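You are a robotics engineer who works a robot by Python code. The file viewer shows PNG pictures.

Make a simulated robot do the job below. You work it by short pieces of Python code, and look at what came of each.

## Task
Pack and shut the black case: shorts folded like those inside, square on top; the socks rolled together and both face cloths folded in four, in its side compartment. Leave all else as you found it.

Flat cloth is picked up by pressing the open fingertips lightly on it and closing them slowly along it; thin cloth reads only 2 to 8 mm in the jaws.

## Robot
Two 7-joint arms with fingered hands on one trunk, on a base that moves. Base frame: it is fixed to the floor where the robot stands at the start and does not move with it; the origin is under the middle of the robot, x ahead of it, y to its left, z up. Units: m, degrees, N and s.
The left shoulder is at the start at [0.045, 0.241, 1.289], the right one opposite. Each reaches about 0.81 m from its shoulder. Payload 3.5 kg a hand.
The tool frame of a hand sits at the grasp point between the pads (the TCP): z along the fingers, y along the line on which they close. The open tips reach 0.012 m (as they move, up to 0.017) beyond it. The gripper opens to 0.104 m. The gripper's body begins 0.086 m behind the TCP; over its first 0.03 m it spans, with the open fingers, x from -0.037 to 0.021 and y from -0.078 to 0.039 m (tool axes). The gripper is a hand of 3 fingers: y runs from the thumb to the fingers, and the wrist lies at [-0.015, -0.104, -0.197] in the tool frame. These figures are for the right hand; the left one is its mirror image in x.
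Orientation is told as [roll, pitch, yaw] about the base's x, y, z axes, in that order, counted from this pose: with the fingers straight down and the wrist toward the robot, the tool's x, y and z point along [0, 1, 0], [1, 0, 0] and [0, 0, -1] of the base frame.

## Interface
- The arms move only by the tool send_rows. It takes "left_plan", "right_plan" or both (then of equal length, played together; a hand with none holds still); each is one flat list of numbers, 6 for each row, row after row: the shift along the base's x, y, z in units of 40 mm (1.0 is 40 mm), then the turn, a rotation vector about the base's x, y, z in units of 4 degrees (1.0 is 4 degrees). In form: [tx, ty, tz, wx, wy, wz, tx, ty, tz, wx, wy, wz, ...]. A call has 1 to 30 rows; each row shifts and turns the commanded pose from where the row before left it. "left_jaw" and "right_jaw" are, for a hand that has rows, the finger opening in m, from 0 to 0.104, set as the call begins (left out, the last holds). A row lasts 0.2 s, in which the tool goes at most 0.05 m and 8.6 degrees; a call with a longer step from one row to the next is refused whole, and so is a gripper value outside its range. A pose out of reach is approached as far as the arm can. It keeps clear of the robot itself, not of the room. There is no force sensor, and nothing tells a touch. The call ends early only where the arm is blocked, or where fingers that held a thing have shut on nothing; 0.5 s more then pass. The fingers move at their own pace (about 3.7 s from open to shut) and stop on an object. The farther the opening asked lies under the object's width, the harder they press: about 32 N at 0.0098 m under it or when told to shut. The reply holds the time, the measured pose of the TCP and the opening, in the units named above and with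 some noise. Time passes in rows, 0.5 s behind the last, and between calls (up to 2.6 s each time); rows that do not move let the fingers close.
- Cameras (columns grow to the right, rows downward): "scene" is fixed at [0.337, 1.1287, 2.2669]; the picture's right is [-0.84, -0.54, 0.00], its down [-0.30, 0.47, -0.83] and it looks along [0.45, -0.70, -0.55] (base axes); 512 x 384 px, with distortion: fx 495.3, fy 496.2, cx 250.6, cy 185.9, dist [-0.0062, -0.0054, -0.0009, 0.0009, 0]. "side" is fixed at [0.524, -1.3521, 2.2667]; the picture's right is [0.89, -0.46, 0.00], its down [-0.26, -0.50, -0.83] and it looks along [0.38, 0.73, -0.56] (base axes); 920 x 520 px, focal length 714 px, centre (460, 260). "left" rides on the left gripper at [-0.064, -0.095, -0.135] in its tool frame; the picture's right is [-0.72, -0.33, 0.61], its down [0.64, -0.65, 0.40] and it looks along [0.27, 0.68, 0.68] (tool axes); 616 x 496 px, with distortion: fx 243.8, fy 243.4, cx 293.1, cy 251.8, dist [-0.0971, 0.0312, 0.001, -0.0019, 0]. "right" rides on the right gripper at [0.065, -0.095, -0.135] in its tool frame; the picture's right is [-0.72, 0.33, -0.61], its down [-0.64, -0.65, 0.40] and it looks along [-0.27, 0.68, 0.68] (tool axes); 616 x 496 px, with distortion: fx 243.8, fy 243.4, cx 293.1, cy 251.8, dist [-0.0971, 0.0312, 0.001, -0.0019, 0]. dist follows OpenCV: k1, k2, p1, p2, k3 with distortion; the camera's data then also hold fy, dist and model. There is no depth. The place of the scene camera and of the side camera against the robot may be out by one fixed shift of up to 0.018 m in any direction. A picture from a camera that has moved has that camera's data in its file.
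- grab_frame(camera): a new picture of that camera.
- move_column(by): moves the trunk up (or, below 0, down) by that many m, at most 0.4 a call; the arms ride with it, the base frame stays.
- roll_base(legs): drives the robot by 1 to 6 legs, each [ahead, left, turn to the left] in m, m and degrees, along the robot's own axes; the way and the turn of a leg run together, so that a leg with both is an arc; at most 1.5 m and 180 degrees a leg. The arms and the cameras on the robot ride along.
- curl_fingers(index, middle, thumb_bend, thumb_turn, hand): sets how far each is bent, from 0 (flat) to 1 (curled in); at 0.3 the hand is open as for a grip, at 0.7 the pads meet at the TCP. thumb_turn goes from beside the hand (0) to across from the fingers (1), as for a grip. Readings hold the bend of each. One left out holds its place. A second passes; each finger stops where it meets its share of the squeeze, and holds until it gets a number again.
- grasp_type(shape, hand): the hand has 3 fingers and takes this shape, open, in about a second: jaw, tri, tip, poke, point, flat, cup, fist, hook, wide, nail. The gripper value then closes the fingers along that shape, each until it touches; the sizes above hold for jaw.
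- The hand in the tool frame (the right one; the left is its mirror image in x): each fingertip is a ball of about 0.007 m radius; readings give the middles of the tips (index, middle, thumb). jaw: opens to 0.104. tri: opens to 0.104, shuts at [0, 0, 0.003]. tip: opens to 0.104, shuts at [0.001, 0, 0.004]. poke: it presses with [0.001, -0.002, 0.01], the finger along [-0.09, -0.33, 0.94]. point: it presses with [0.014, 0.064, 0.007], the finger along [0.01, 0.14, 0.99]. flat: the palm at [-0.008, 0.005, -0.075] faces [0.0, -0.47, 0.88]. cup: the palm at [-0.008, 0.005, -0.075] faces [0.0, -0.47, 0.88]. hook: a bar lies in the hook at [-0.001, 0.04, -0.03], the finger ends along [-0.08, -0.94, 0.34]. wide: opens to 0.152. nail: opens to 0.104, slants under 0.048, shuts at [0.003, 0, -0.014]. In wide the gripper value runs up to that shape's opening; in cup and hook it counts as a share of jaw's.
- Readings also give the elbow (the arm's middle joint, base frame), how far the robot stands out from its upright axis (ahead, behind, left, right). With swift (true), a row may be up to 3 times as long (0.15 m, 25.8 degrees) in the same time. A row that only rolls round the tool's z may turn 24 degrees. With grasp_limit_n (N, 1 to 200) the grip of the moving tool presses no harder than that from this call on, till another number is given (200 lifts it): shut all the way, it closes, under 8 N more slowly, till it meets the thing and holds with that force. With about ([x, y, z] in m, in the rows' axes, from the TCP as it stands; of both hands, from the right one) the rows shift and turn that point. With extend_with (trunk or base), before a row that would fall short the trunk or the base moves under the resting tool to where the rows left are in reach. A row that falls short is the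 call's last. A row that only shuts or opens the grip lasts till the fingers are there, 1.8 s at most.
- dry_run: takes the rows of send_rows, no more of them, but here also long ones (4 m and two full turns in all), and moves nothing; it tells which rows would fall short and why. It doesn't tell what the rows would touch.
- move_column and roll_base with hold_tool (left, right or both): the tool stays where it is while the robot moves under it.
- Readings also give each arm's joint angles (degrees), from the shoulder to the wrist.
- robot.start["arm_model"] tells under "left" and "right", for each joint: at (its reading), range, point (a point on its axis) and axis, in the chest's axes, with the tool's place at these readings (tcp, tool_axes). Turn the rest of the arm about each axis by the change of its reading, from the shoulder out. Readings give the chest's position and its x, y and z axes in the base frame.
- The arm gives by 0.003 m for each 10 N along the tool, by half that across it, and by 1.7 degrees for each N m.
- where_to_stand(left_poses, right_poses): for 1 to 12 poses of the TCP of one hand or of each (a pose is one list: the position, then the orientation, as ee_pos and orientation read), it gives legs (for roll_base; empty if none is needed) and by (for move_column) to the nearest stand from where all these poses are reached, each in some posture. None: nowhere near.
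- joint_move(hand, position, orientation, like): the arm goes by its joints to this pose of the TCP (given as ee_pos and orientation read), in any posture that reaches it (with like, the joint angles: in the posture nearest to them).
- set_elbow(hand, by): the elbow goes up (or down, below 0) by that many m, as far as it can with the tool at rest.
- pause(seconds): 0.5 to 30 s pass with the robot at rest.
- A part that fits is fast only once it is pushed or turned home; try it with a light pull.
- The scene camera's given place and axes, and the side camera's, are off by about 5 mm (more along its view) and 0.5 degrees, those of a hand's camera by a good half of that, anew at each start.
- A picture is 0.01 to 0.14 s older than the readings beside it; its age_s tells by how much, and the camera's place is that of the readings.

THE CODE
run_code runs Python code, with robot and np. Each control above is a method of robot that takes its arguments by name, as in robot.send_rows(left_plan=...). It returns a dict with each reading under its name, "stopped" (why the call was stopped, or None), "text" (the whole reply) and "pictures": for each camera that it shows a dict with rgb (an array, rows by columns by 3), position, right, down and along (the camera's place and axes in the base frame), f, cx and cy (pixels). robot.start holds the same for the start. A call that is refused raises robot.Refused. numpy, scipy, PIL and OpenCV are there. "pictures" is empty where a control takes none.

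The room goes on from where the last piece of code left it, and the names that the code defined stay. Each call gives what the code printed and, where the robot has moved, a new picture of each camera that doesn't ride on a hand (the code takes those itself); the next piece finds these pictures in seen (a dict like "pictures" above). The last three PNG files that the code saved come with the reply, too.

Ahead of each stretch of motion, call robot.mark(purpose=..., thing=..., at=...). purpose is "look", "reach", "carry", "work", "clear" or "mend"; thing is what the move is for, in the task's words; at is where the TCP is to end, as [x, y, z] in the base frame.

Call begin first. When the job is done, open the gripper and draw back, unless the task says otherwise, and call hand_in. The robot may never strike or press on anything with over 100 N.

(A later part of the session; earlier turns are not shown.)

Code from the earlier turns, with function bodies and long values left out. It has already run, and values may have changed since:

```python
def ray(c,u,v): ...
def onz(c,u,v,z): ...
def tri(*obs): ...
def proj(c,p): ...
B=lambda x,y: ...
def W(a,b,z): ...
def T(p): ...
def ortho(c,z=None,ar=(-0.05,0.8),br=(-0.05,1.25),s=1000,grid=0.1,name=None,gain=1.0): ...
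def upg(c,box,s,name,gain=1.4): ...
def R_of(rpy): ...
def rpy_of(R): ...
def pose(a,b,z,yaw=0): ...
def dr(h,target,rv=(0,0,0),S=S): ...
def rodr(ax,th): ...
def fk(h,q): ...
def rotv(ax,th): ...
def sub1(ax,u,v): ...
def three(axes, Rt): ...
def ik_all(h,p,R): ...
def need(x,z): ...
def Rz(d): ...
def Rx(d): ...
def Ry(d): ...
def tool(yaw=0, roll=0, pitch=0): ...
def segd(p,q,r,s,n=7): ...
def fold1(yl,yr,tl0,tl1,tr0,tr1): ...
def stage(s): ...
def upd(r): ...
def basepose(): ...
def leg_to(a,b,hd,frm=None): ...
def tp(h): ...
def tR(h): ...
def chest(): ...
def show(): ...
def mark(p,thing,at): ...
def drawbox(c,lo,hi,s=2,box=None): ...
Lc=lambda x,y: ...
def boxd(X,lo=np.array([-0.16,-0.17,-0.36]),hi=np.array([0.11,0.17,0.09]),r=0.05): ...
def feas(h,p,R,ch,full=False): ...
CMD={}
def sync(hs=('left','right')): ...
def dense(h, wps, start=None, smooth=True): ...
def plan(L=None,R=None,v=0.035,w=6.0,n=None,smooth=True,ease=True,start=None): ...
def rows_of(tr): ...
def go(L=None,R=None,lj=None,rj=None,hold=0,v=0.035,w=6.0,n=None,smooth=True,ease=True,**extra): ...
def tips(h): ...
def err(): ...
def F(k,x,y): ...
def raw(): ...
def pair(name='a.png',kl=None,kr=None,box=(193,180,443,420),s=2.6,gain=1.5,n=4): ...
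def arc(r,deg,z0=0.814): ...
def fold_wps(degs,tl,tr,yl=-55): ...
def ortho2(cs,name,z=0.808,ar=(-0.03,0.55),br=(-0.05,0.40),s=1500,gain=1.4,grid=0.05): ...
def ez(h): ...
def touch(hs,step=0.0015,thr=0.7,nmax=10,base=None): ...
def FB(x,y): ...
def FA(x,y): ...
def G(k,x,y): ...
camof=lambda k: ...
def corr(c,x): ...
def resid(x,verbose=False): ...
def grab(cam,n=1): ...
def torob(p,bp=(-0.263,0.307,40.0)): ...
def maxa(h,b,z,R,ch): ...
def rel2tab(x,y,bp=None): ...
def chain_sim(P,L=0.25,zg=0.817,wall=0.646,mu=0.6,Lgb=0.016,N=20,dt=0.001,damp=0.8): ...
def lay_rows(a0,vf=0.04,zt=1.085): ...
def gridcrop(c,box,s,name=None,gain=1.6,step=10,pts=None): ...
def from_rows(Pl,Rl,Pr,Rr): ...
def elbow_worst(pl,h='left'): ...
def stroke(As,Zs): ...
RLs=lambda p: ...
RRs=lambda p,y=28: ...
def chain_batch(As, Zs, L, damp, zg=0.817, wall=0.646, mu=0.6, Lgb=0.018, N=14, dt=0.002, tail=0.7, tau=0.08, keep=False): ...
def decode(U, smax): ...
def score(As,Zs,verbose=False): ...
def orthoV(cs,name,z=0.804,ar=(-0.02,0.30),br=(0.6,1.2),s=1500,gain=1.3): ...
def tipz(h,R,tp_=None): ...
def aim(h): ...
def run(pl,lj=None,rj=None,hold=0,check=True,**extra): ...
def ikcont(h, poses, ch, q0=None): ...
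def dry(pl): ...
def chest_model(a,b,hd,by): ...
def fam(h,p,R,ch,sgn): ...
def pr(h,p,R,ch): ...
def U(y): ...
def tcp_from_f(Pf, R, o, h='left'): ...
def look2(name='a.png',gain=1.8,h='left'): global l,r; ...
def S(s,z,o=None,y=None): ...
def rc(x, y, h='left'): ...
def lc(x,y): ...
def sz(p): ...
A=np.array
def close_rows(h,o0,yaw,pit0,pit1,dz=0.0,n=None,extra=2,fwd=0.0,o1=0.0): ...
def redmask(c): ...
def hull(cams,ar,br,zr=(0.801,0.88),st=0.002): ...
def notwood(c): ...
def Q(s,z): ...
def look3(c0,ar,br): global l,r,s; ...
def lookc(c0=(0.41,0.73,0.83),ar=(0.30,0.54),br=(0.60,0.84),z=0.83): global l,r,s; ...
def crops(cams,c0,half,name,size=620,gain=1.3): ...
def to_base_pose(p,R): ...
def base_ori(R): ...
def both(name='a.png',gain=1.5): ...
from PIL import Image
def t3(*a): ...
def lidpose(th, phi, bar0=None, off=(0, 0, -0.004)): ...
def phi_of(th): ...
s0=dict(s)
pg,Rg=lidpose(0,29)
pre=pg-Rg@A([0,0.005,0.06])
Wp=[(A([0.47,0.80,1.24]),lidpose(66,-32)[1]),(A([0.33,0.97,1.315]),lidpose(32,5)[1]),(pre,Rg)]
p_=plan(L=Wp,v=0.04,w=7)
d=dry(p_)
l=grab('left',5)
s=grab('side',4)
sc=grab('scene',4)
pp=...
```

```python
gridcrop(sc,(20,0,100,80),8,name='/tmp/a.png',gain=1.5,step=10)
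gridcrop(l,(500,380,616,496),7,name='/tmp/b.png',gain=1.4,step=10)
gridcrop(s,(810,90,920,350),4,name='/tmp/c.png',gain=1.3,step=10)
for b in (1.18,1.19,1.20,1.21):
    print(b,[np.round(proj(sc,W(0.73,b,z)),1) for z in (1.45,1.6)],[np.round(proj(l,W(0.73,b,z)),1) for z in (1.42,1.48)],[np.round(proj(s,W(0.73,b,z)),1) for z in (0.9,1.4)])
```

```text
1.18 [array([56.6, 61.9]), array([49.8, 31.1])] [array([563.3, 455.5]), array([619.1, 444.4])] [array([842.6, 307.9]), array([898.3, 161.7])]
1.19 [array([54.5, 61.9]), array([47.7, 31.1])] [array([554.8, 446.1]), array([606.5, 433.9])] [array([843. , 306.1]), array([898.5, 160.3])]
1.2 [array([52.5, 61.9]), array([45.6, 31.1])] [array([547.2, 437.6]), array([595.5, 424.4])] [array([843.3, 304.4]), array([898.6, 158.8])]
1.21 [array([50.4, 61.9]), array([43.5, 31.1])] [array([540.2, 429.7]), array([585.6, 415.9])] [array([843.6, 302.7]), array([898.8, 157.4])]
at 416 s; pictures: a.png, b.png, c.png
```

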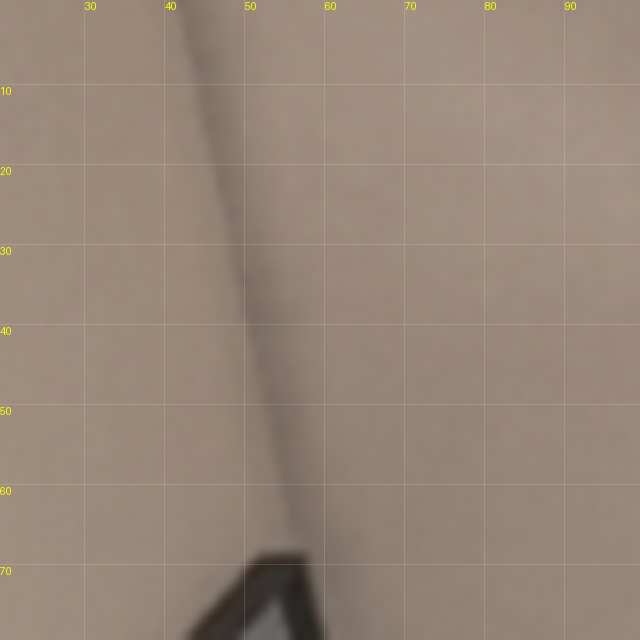

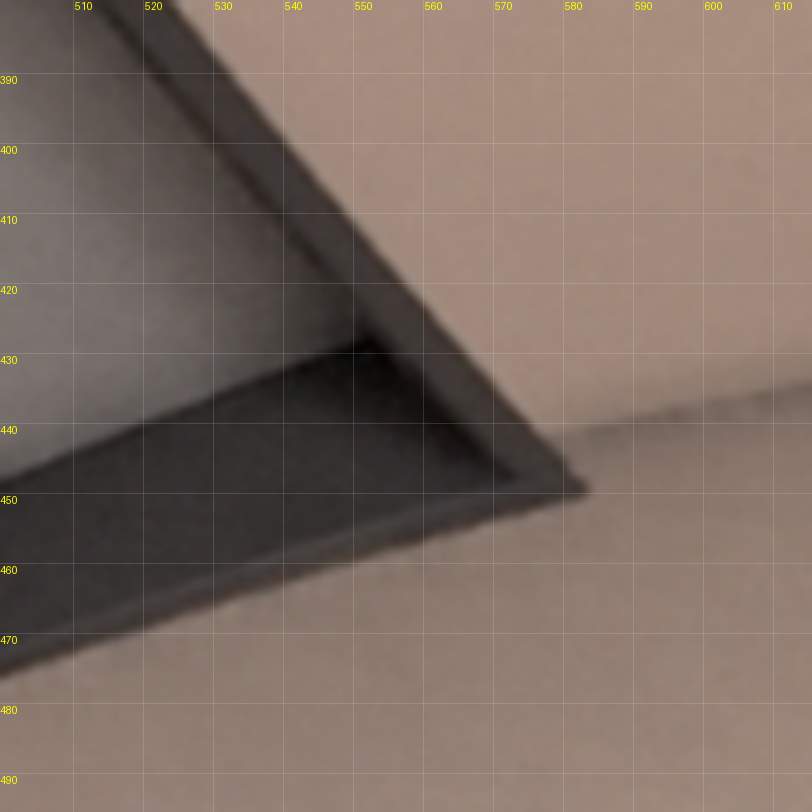

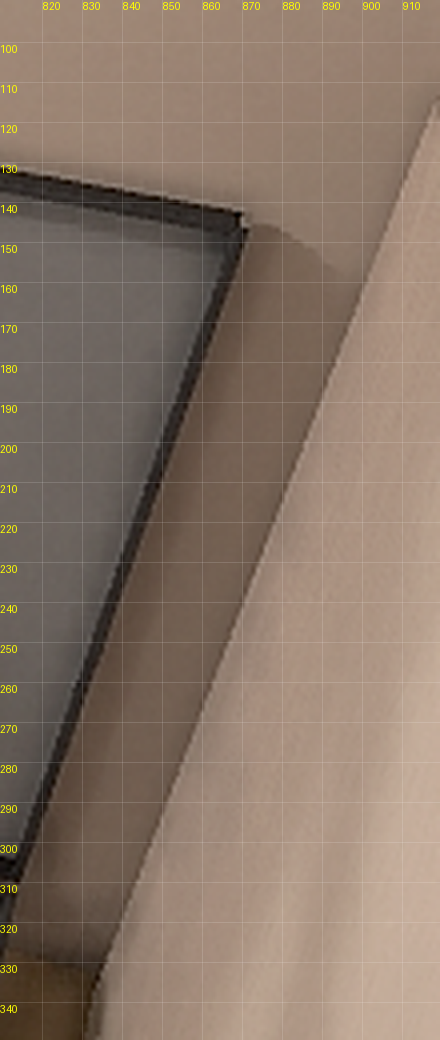

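```python
print([np.round(proj(l,W(*p)),1) for p in tips('left')])
BAR0=A([0.299,1.1615,1.351])
pg,Rg=lidpose(0,38,off=(0,0.003,-0.002))
p1=pg-Rg@A([0,0,0.018])
print(np.round(pg,4),np.round(p1,4))
mark('reach','lid of the black case',tuple(pg))
go(L=[(p1,Rg)],lj=0.021,n=5)
show(); print(tips('left'))
l=grab('left',5); s=grab('side',4); sc=grab('scene',4)
print([np.round(proj(l,W(*p)),1) for p in tips('left')], [np.round(proj(l,W(*p)),1) for p in [BAR0+A([0,0.0018,0.047]),BAR0,BAR0-A([0,0.0018,0.047])]])
gridcrop(l,(240,220,420,370),6,name='/tmp/a.png',gain=1.5,step=10)
gridcrop(s,(680,115,770,185),10,name='/tmp/b.png',gain=1.4,step=10)
gridcrop(sc,(10,90,80,150),12,name='/tmp/c.png',gain=1.4,step=10)
```

```text
[array([298.3, 274.9]), array([284.2, 287.3]), array([312.2, 324. ])]
[0.3024 1.1604 1.351 ] [0.2882 1.1493 1.3515]
t 417.8 base [-0.148  0.35   0.208] chest [-0.1369  0.349   1.37  ] pitch 1.9 travel [-0.464, 0.29]
left [0.2877 1.149  1.353 ] rpy [-88.8   2.  128.3] open 0.0205 bend [0.62, 0.62, 0.62, 1.0] q [59.9, 16.3, 60.8, 82.3, -40.6, -30.4, 83.3] elbow [0.1301 0.6983 1.231 ]
right [0.3502 0.1093 1.169 ] rpy [-0.1 -7.8 21.7] open 0.0502 bend [0.51, 0.51, 0.5, 1.0] q [56.6, 58.9, -50.0, 115.9, 56.6, -65.3, 29.3] elbow [ 0.0369 -0.1382  1.283 ]
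[[0.2805 1.1656 1.3581]
 [0.2806 1.1647 1.3413]
 [0.3012 1.1369 1.3539]]
[array([300.4, 278.3]), array([284.9, 291.3]), array([311.2, 319.8])] [array([356.9, 264.9]), array([309.2, 302.5]), array([267.4, 334.8])]
at 418 s; pictures: scene, side, a.png, b.png, c.png
```

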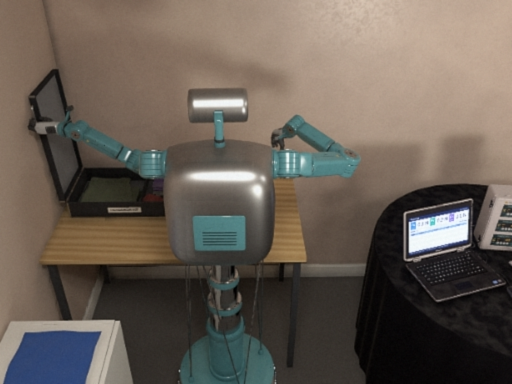

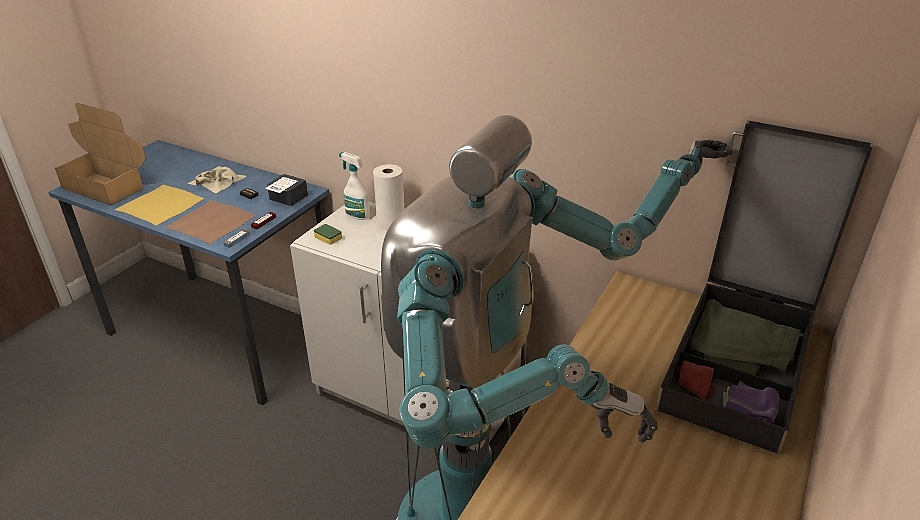

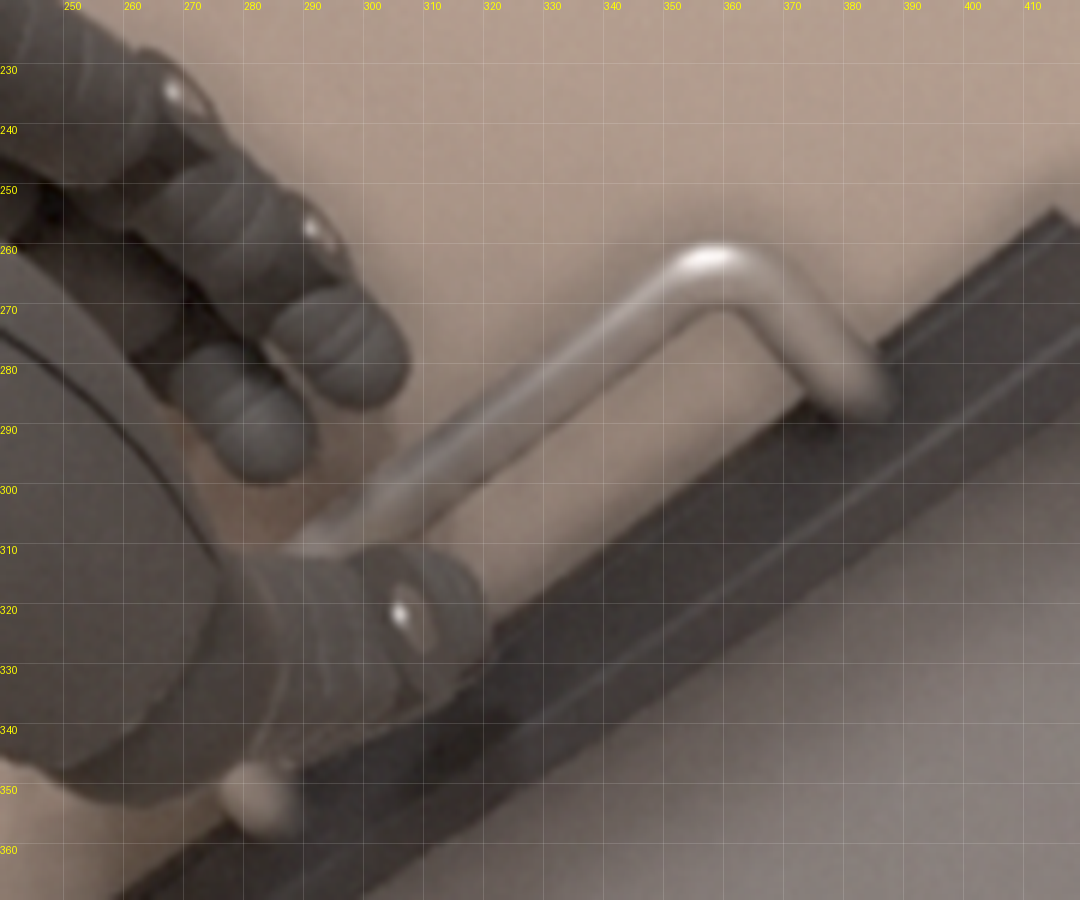

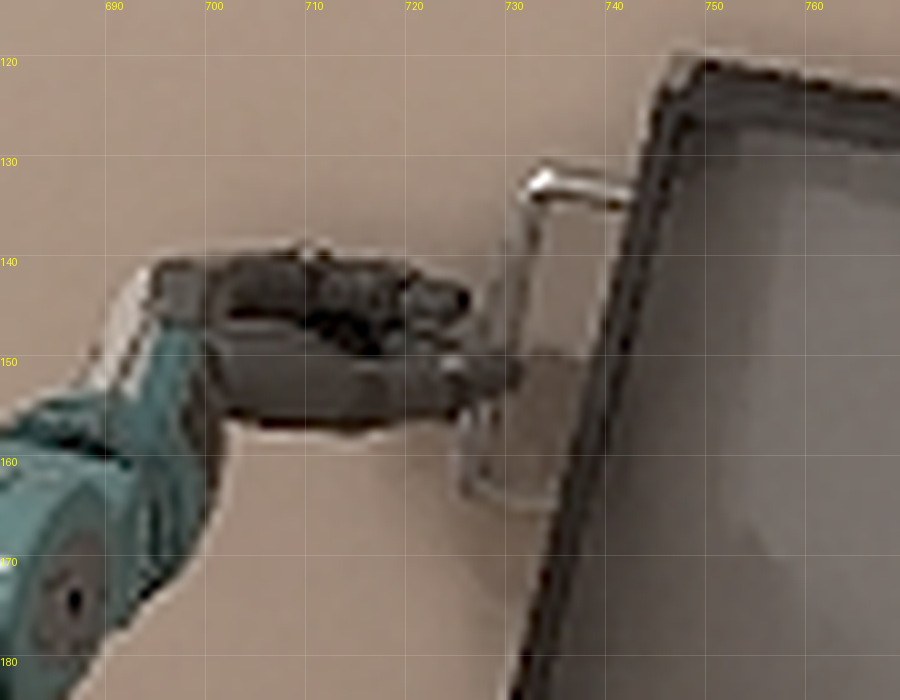

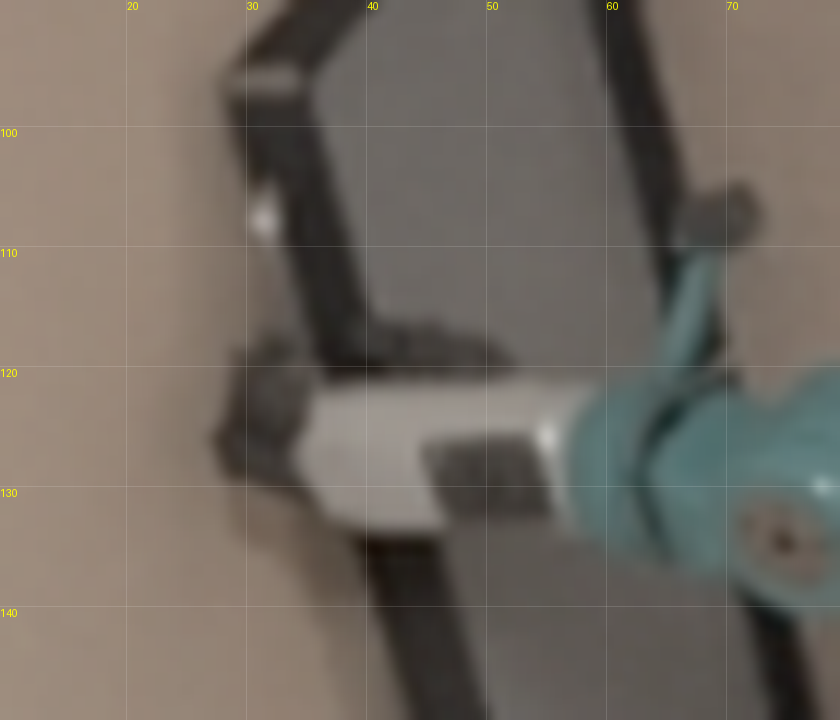

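```python
go(L=[(pg+A([0.0005,0,-0.001]),Rg)],n=3)
print(tips('left'))
go(L=[(pg+A([0.0005,0,-0.001]),Rg)],n=6,lj=0.0,grasp_limit_n=22)
show(); print(tips('left'))
l=grab('left',4); s=grab('side',3)
gridcrop(l,(240,220,420,370),6,name='/tmp/a.png',gain=1.5,step=10)
gridcrop(s,(680,115,770,185),10,name='/tmp/b.png',gain=1.4,step=10)
```

```text
[[0.2952 1.1762 1.3563]
 [0.2949 1.1757 1.3398]
 [0.3159 1.1474 1.352 ]]
t 421.3 base [-0.148  0.35   0.208] chest [-0.1358  0.3494  1.37  ] pitch 2.0 travel [-0.464, 0.29]
left [0.3061 1.16   1.3506] rpy [-88.7   2.1 128. ] open 0.005 bend [0.7, 0.69, 0.72, 1.0] q [63.3, 17.7, 61.9, 75.5, -45.5, -26.5, 86.2] elbow [0.1344 0.705  1.247 ]
right [0.351  0.1097 1.1687] rpy [-0.1 -7.8 21.7] open 0.0502 bend [0.51, 0.51, 0.5, 1.0] q [56.6, 58.9, -50.0, 115.9, 56.7, -65.3, 29.3] elbow [ 0.0363 -0.139   1.283 ]
[[0.3036 1.1686 1.3581]
 [0.301  1.1686 1.3383]
 [0.3086 1.1584 1.3513]]
at 421 s; pictures: scene, side, a.png, b.png
```

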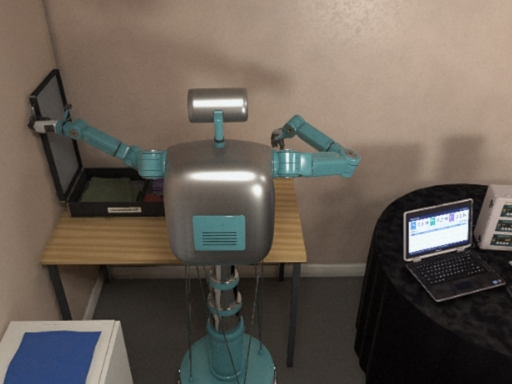

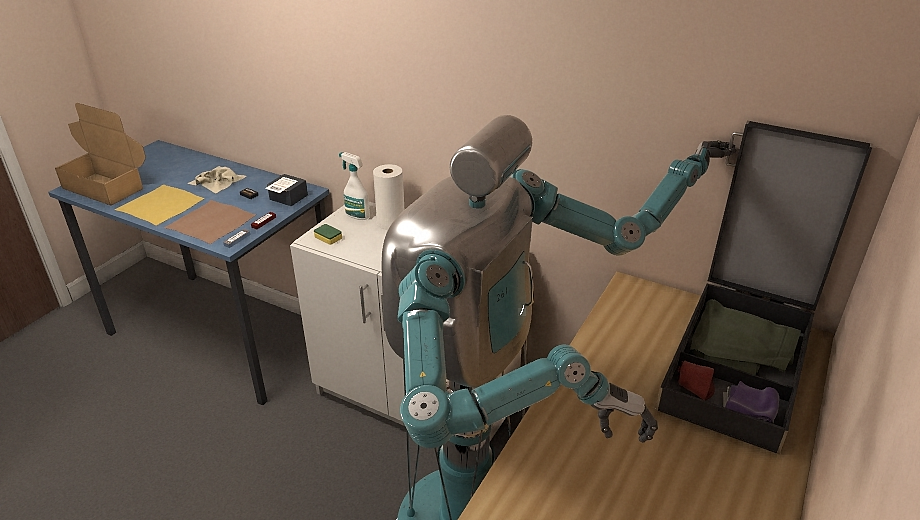

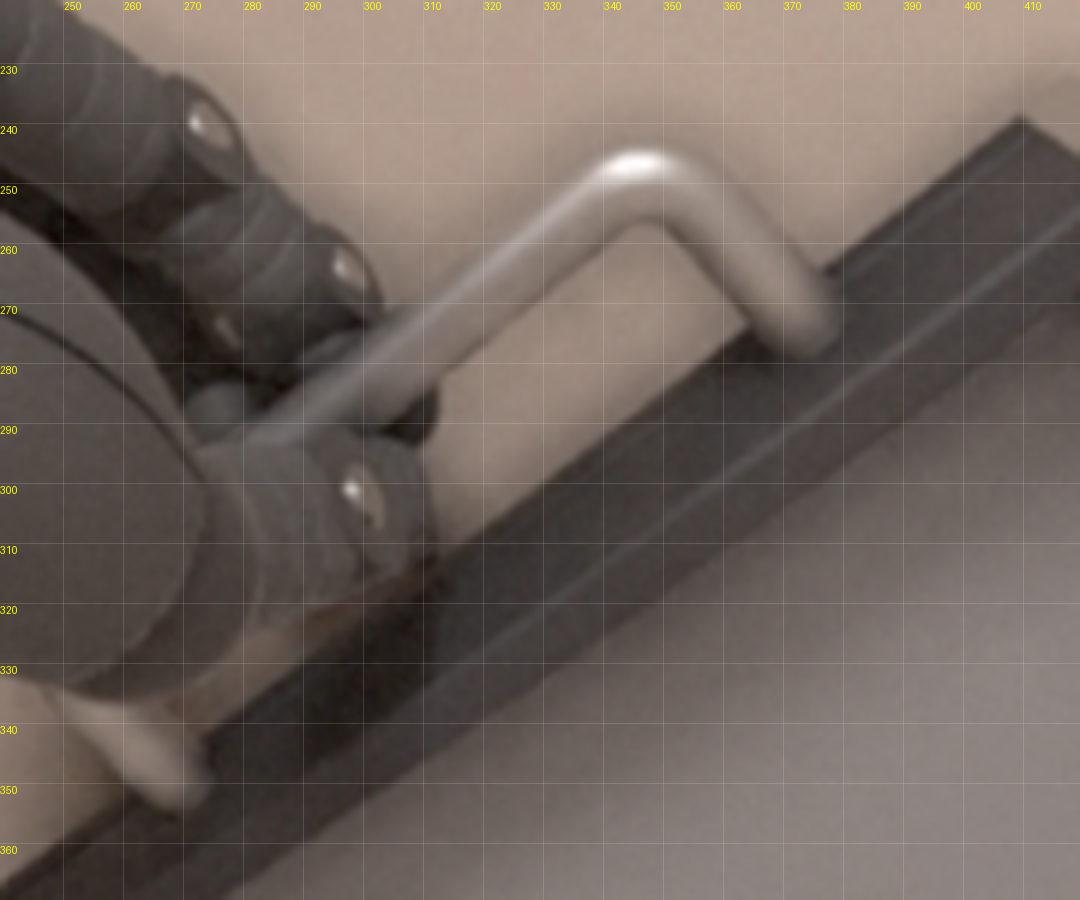

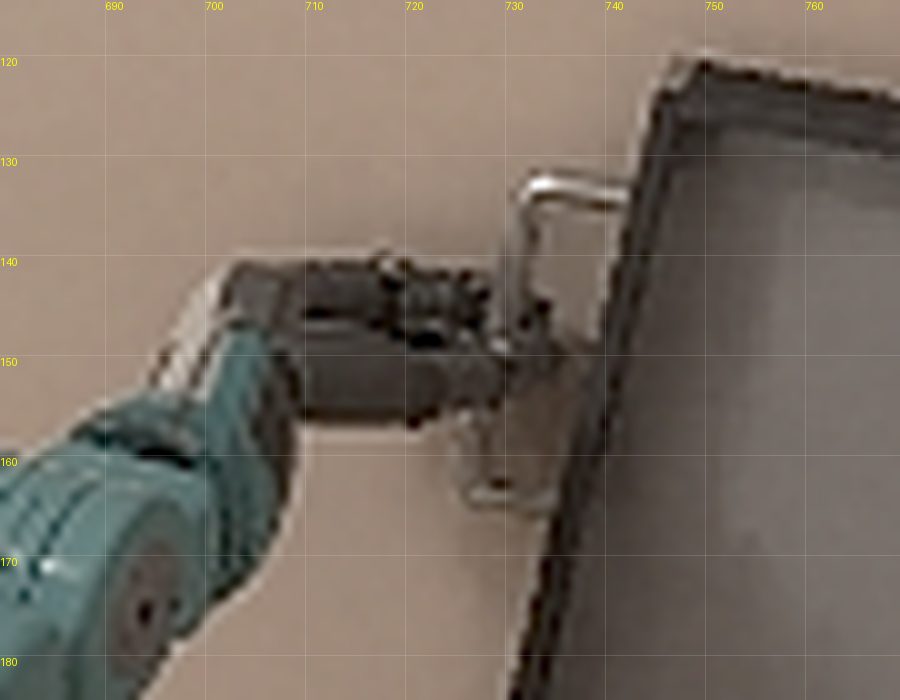

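```python
def phi_of(th): return np.interp(th,[0,5,85,92.2],[38,36,-38,-42])
OFF=(0,0.003,-0.008)
def lp(th): return lidpose(th,phi_of(th),off=OFF)
allw=[lp(t) for t in (2,6,12,18,25,35,45,55,65,75,82,88,92.2)]
print(np.round(allw[0][0],4), np.round(allw[-1][0],4))
pa=plan(L=allw,v=0.04,w=7.5); print(dry(pa), len(pa['left'][0]))
mark('work','lid of the black case',tuple(lp(25)[0]))
go(L=[lp(t) for t in (2,6,12,18,25)],v=0.025,w=5)
show(); print(tips('left'), np.round((tp('left')-CMD['left'][0])*1000,1))
l=grab('left',3); s=grab('side',3)
gridcrop(l,(220,200,440,390),5,name='/tmp/a.png',gain=1.5,step=10)
gridcrop(s,(640,100,900,470),3,name='/tmp/b.png',gain=1.4,step=20)
```

```text
[0.3072 1.1479 1.3518] [0.3029 0.6711 0.8993]
every row is in reach 24
t 423.9 base [-0.148  0.35   0.208] chest [-0.1355  0.3489  1.3699] pitch 2.0 travel [-0.464, 0.29]
left [0.3112 0.9634 1.3217] rpy [-97.  -21.5 108.8] open 0.004 bend [0.71, 0.71, 0.73, 1.0] q [21.1, 6.7, 44.0, 110.8, -15.4, -20.6, 80.0] elbow [-0.0001  0.6443  1.095 ]
right [0.3512 0.1093 1.1684] rpy [-0.1 -7.8 21.7] open 0.0502 bend [0.51, 0.51, 0.5, 1.0] q [56.6, 58.9, -50.0, 115.9, 56.7, -65.3, 29.3] elbow [ 0.0363 -0.139   1.283 ]
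[[0.3122 0.9672 1.3286]
 [0.3098 0.9738 1.3156]
 [0.312  0.963  1.3207]] [ 3.7 -1.1  0.5]
at 424 s; pictures: scene, side, a.png, b.png
```

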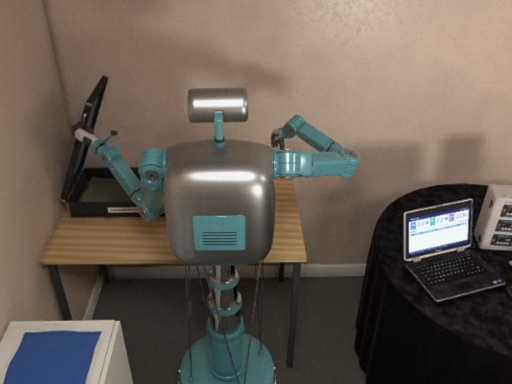

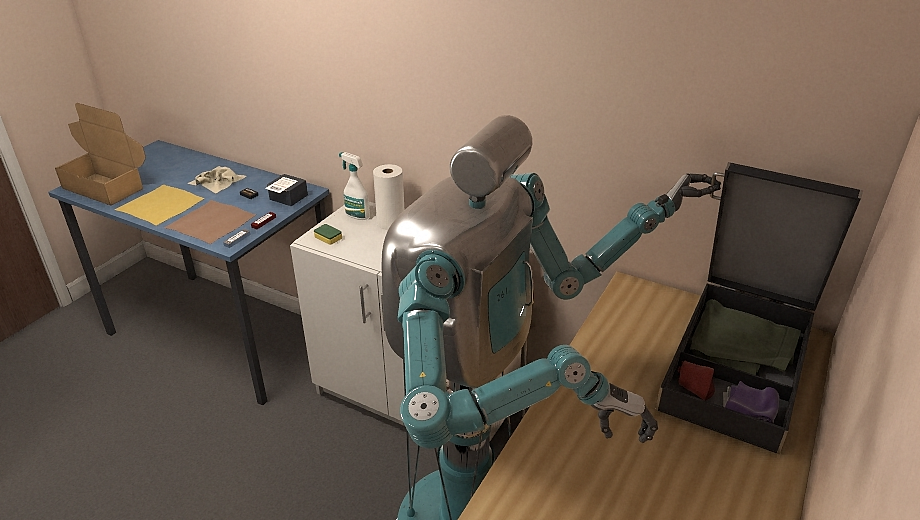

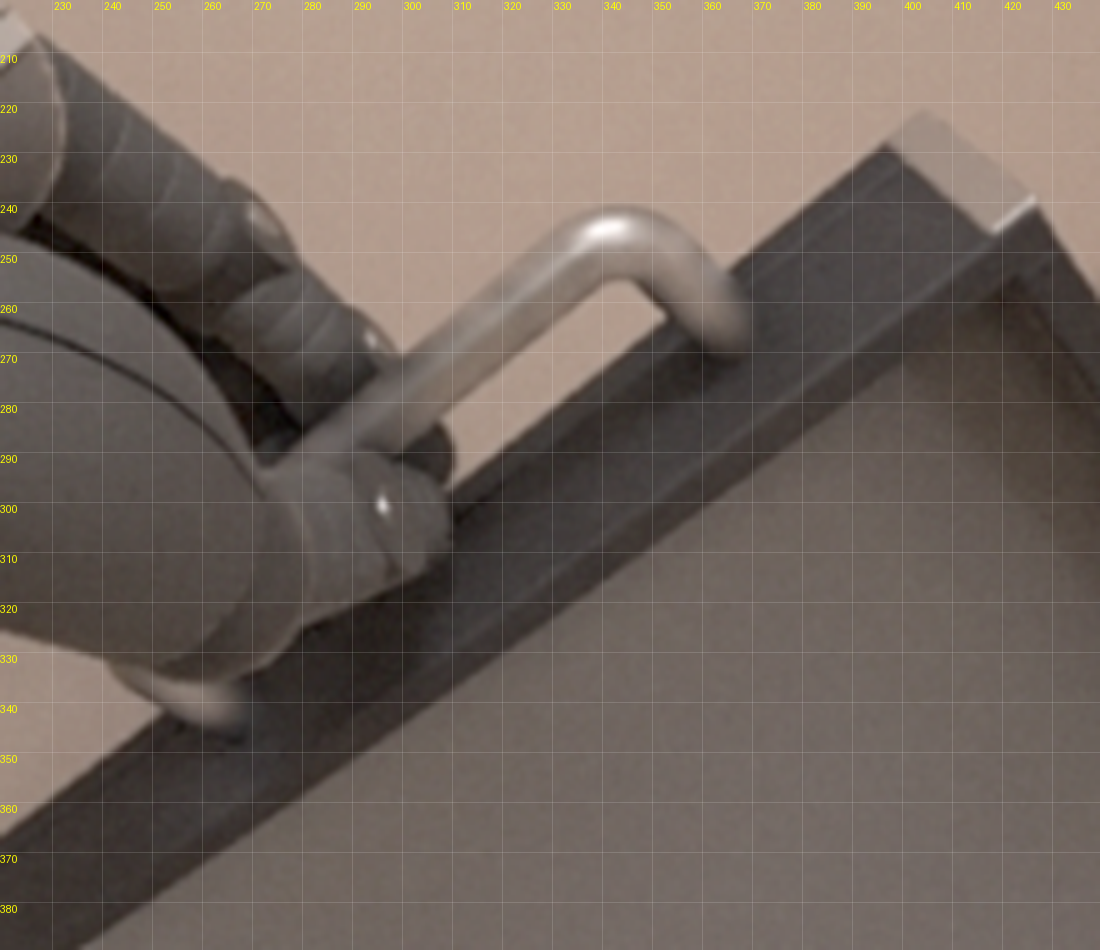

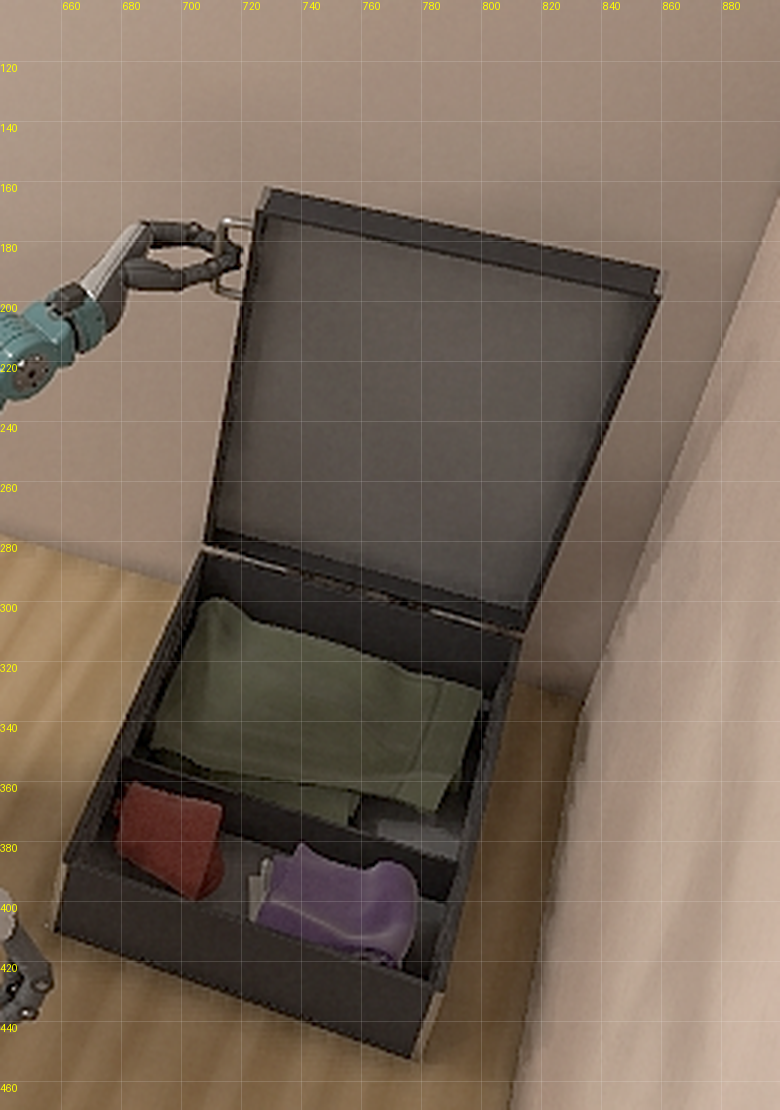

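```python
OFF=(0,0.003,-0.0135)
wp=[lp(t) for t in (30,38,46,54,62,70,78,84,88)]
p_=plan(L=wp,v=0.028,w=5.5); print(dry(p_), len(p_['left'][0]))
mark('work','lid of the black case',tuple(lp(88)[0]))
run(p_)
show(); print(tips('left'), np.round((tp('left')-CMD['left'][0])*1000,1))
l=grab('left',3); s=grab('side',3); r=grab('right',3)
Image.fromarray(np.clip(np.hstack([l['rgb'],r['rgb']])*1.5,0,255).astype(np.uint8)).save('/tmp/lr.png')
gridcrop(s,(600,260,860,470),4,name='/tmp/b.png',gain=1.5,step=20)
```

```text
every row is in reach 24
t 429.0 base [-0.148  0.35   0.208] chest [-0.1357  0.3488  1.3702] pitch 2.0 travel [-0.464, 0.29]
left [0.3094 0.6716 0.9293] rpy [ -7.1 -50.3   5.9] open 0.0 bend [0.71, 0.71, 0.7, 1.0] q [-12.4, 5.7, 12.4, 87.8, -37.6, 17.7, 48.9] elbow [-0.1638  0.6251  1.072 ]
right [0.3512 0.1092 1.1685] rpy [-0.1 -7.8 21.7] open 0.0502 bend [0.51, 0.51, 0.5, 1.0] q [56.5, 58.9, -50.0, 115.9, 56.6, -65.3, 29.3] elbow [ 0.0363 -0.139   1.284 ]
[[0.3157 0.6633 0.9323]
 [0.3129 0.683  0.9317]
 [0.3116 0.6718 0.9304]] [ 2.  -1.  -0.3]
at 429 s; pictures: scene, side, lr.png, b.png
```

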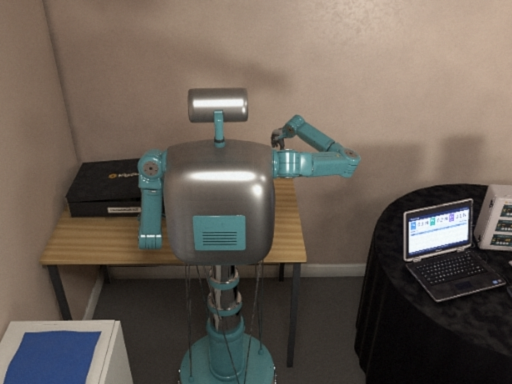

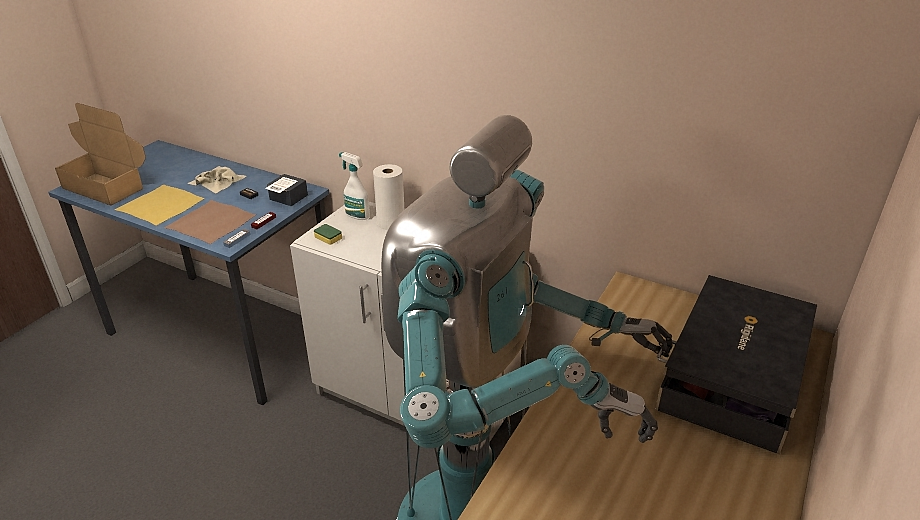

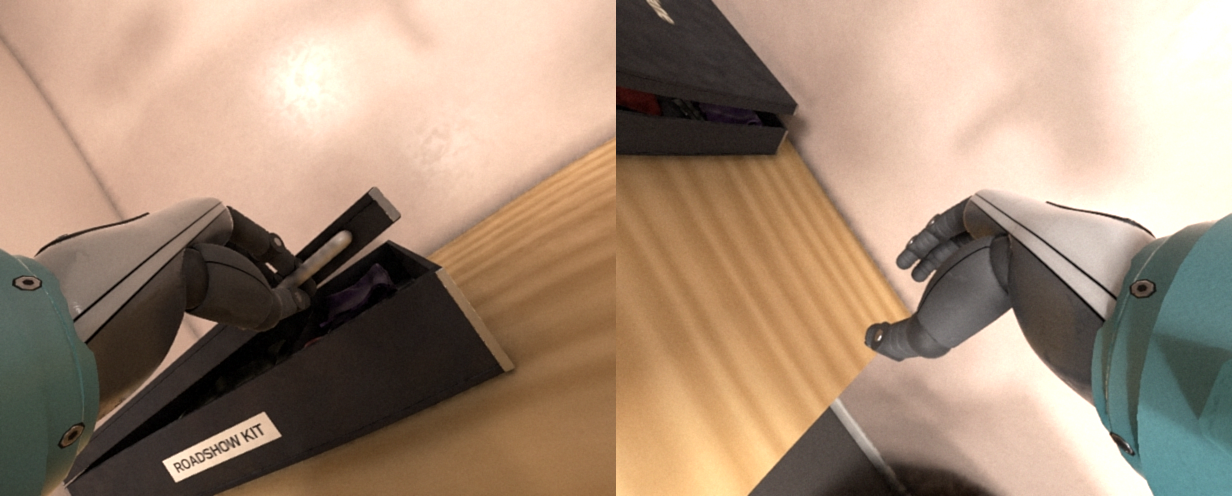

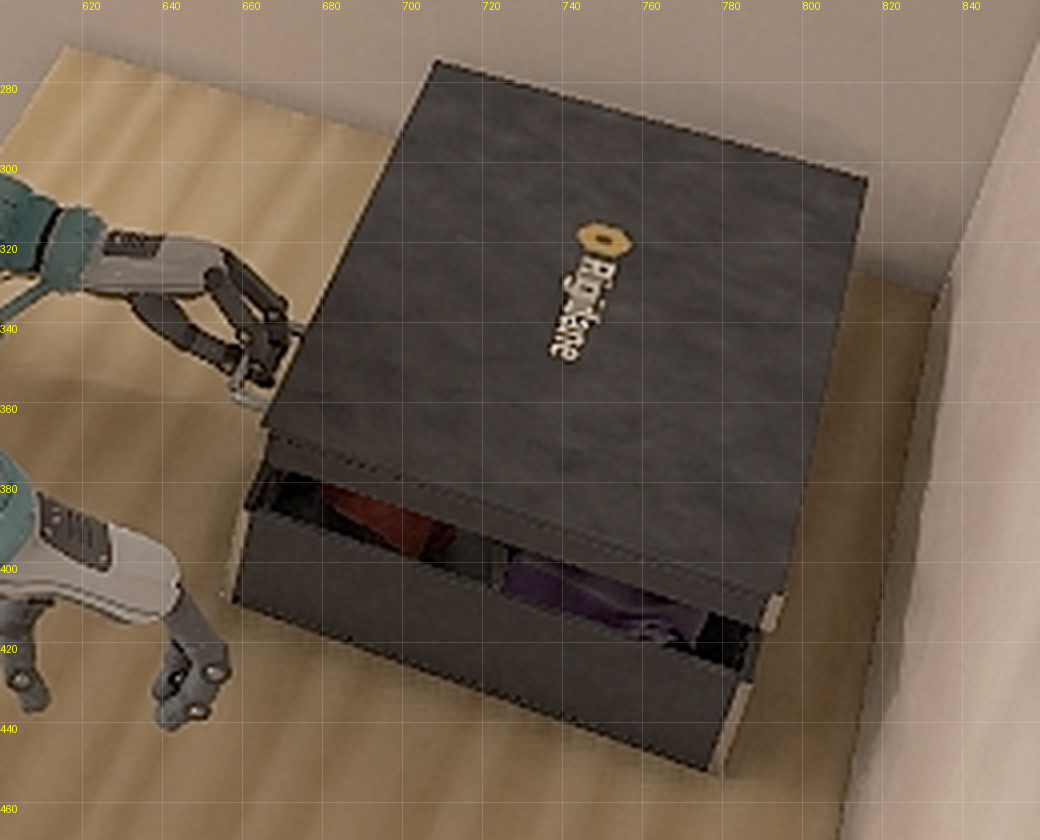

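```python
OFF=(0,0.003,-0.0155)
mark('work','lid of the black case',tuple(lp(92.9)[0]))
go(L=[lp(90.5),lp(92.9)],n=7)
show(); print(tips('left'), np.round((tp('left')-CMD['left'][0])*1000,1))
l=grab('left',4); s=grab('side',4); r=grab('right',4)
gridcrop(l,(40,170,560,496),2.5,name='/tmp/a.png',gain=2.2,step=20)
gridcrop(s,(640,330,820,470),6,name='/tmp/b.png',gain=1.8,step=20)
gridcrop(r,(0,40,220,180),5,name='/tmp/c.png',gain=2.2,step=20)
```

```text
t 430.9 base [-0.148  0.35   0.208] chest [-0.1366  0.3494  1.3703] pitch 1.9 travel [-0.464, 0.29]
left [0.3096 0.6715 0.8912] rpy [  0.4 -48.5   0. ] open 0.0 bend [0.7, 0.71, 0.7, 1.0] q [-9.1, 3.1, 14.6, 79.2, -39.3, 22.2, 41.6] elbow [-0.1475  0.6134  1.069 ]
right [0.3505 0.1098 1.1689] rpy [-0.2 -7.8 21.7] open 0.0502 bend [0.51, 0.51, 0.5, 1.0] q [56.5, 58.9, -50.0, 115.9, 56.6, -65.2, 29.3] elbow [ 0.0369 -0.1382  1.284 ]
[[0.3168 0.6627 0.8941]
 [0.3139 0.6814 0.8945]
 [0.3128 0.672  0.8937]] [1.1 0.4 2.5]
at 431 s; pictures: scene, side, a.png, b.png, c.png
```

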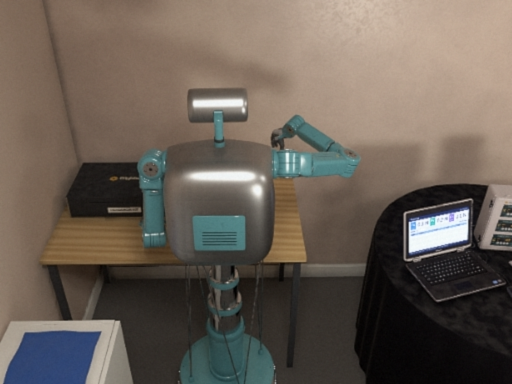

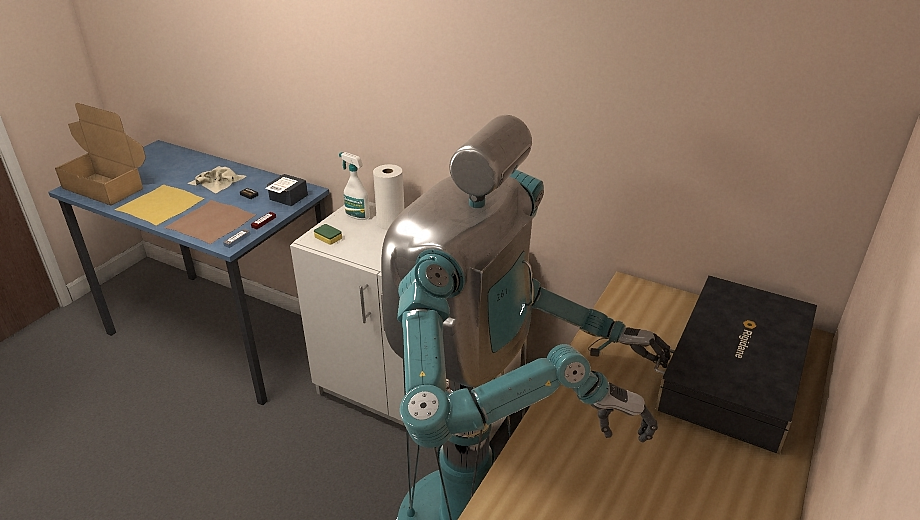

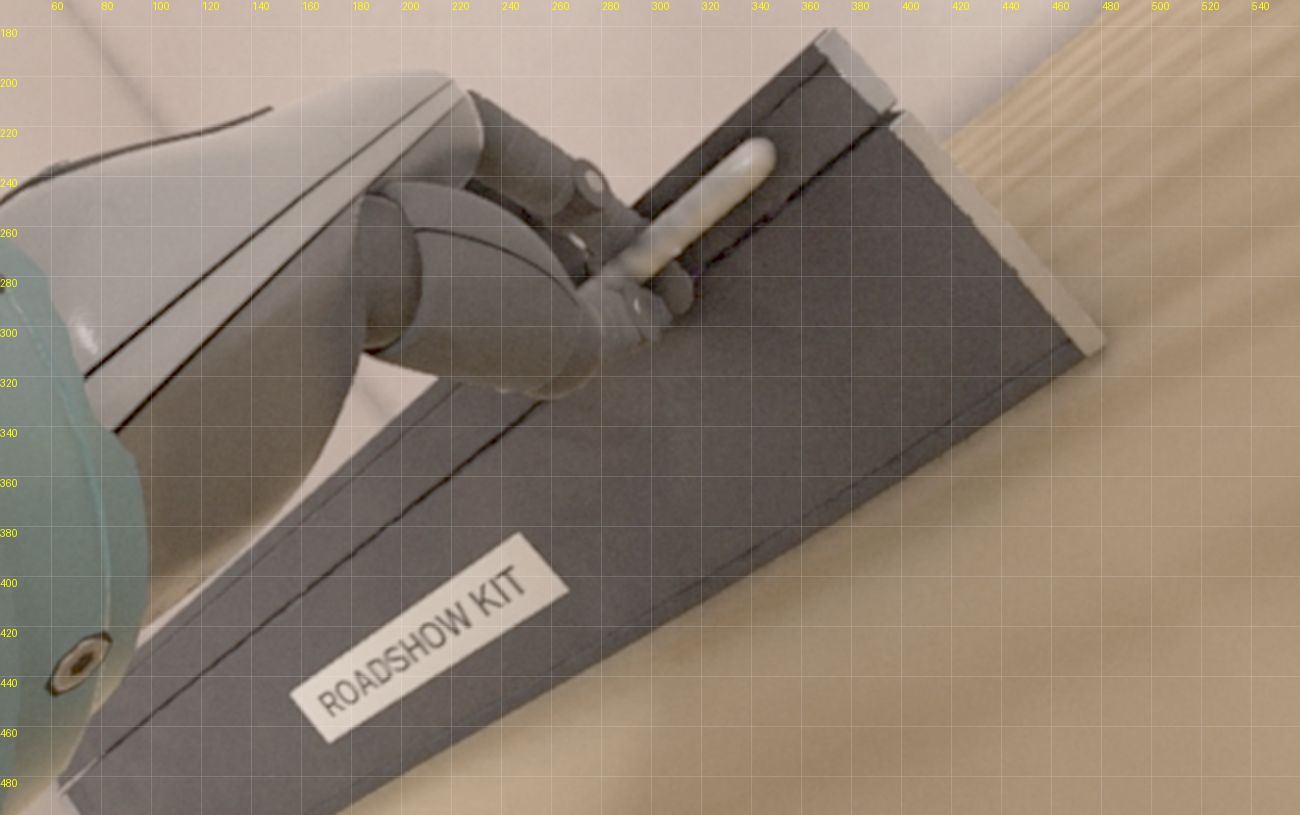

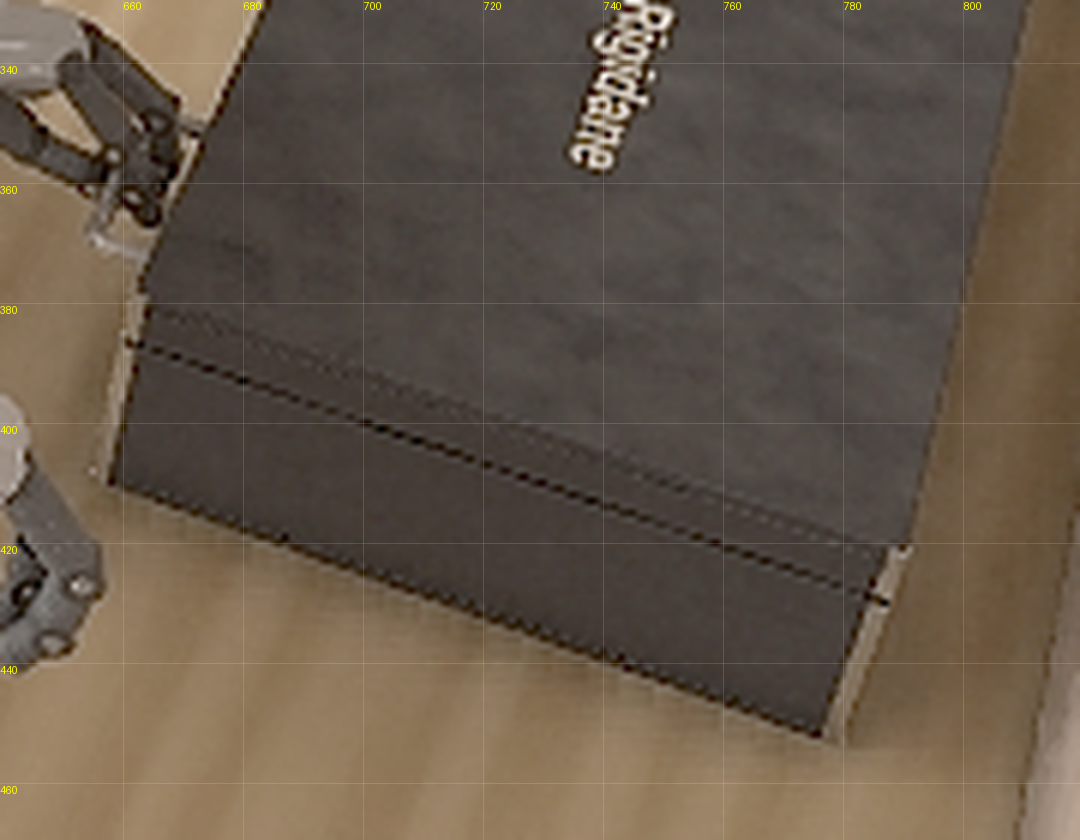

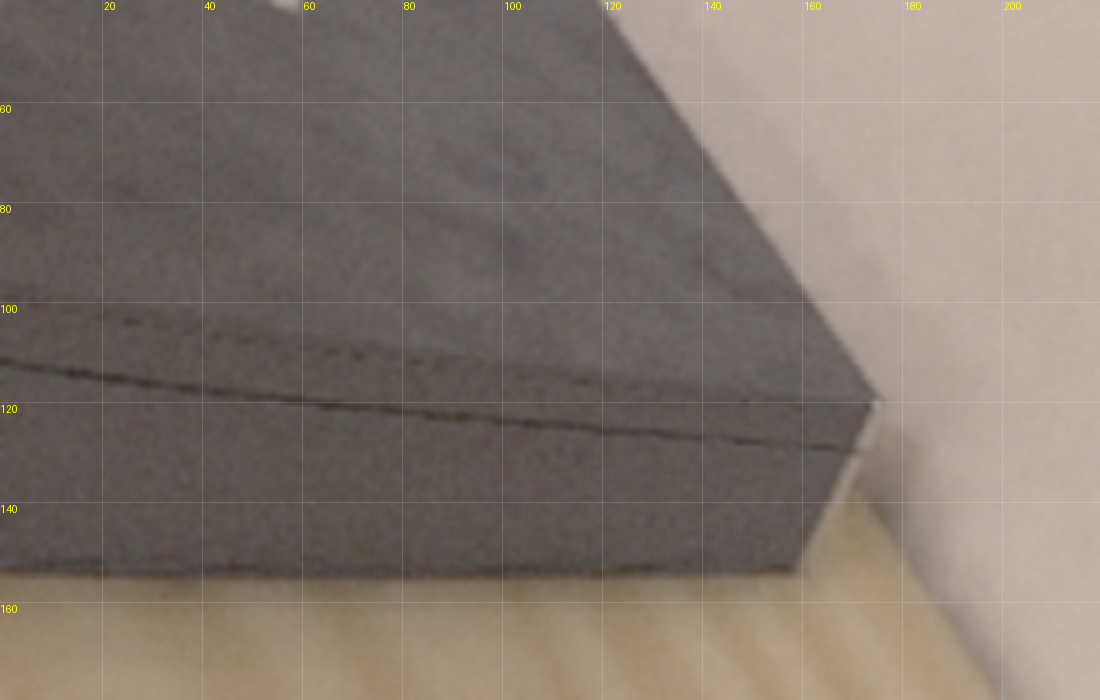

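```python
def seam(c,bs=(0.60,0.615,0.80,0.90,1.0,1.08),a=0.331):
    from scipy.ndimage import map_coordinates
    g=c['rgb'].astype(float).mean(2); out=[]
    zs=np.arange(0.880,0.904,0.0004)
    for b in bs:
        prof=np.zeros(len(zs))
        for db in np.linspace(-0.008,0.008,9):
            uv=A([proj(c,W(a,b+db,z)) for z in zs])
            prof+=map_coordinates(g,[uv[:,1],uv[:,0]],order=1)
        bg=np.median(prof); dk=np.clip(1-prof/bg,0,None)
        out.append((b,round(float(dk.sum()*0.4),2),round(float(zs[np.argmax(dk)]),4)))
    return out
l0=grab('left',8); print('before',seam(l0))
p0=CMD['left'][0].copy(); z0=tp('left')[2]
mark('work','lid of the black case',tuple(p0-A([0,0,0.005])))
go(L=[(p0-A([0,0,0.005]),None)],n=3)
print(np.round((tp('left')-CMD['left'][0])*1000,1), 'moved',round((tp('left')[2]-z0)*1000,1), tips('left'))
l=grab('left',8); print('after',seam(l))
Image.fromarray(np.hstack([np.asarray(Image.fromarray(np.clip(x['rgb']*2.4,0,255).astype(np.uint8)).crop((300,170,430,300)).resize((780,780),Image.LANCZOS)) for x in (l0,l)])).save('/tmp/a.png')
```

```text
before [(0.6, 2.57, 0.8912), (0.615, 2.5, 0.8908), (0.8, 1.95, 0.8912), (0.9, 1.28, 0.8916), (1.0, 1.38, 0.8912), (1.08, 1.33, 0.8912)]
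[ 2.1 -0.8  5.1] moved -2.4 [[0.3189 0.6632 0.8911]
 [0.3155 0.6813 0.8923]
 [0.3132 0.6717 0.8927]]
after [(0.6, 2.46, 0.8916), (0.615, 3.05, 0.8912), (0.8, 1.93, 0.8912), (0.9, 1.43, 0.8916), (1.0, 1.67, 0.8912), (1.08, 0.83, 0.8912)]
at 432 s; pictures: scene, side, a.png
```

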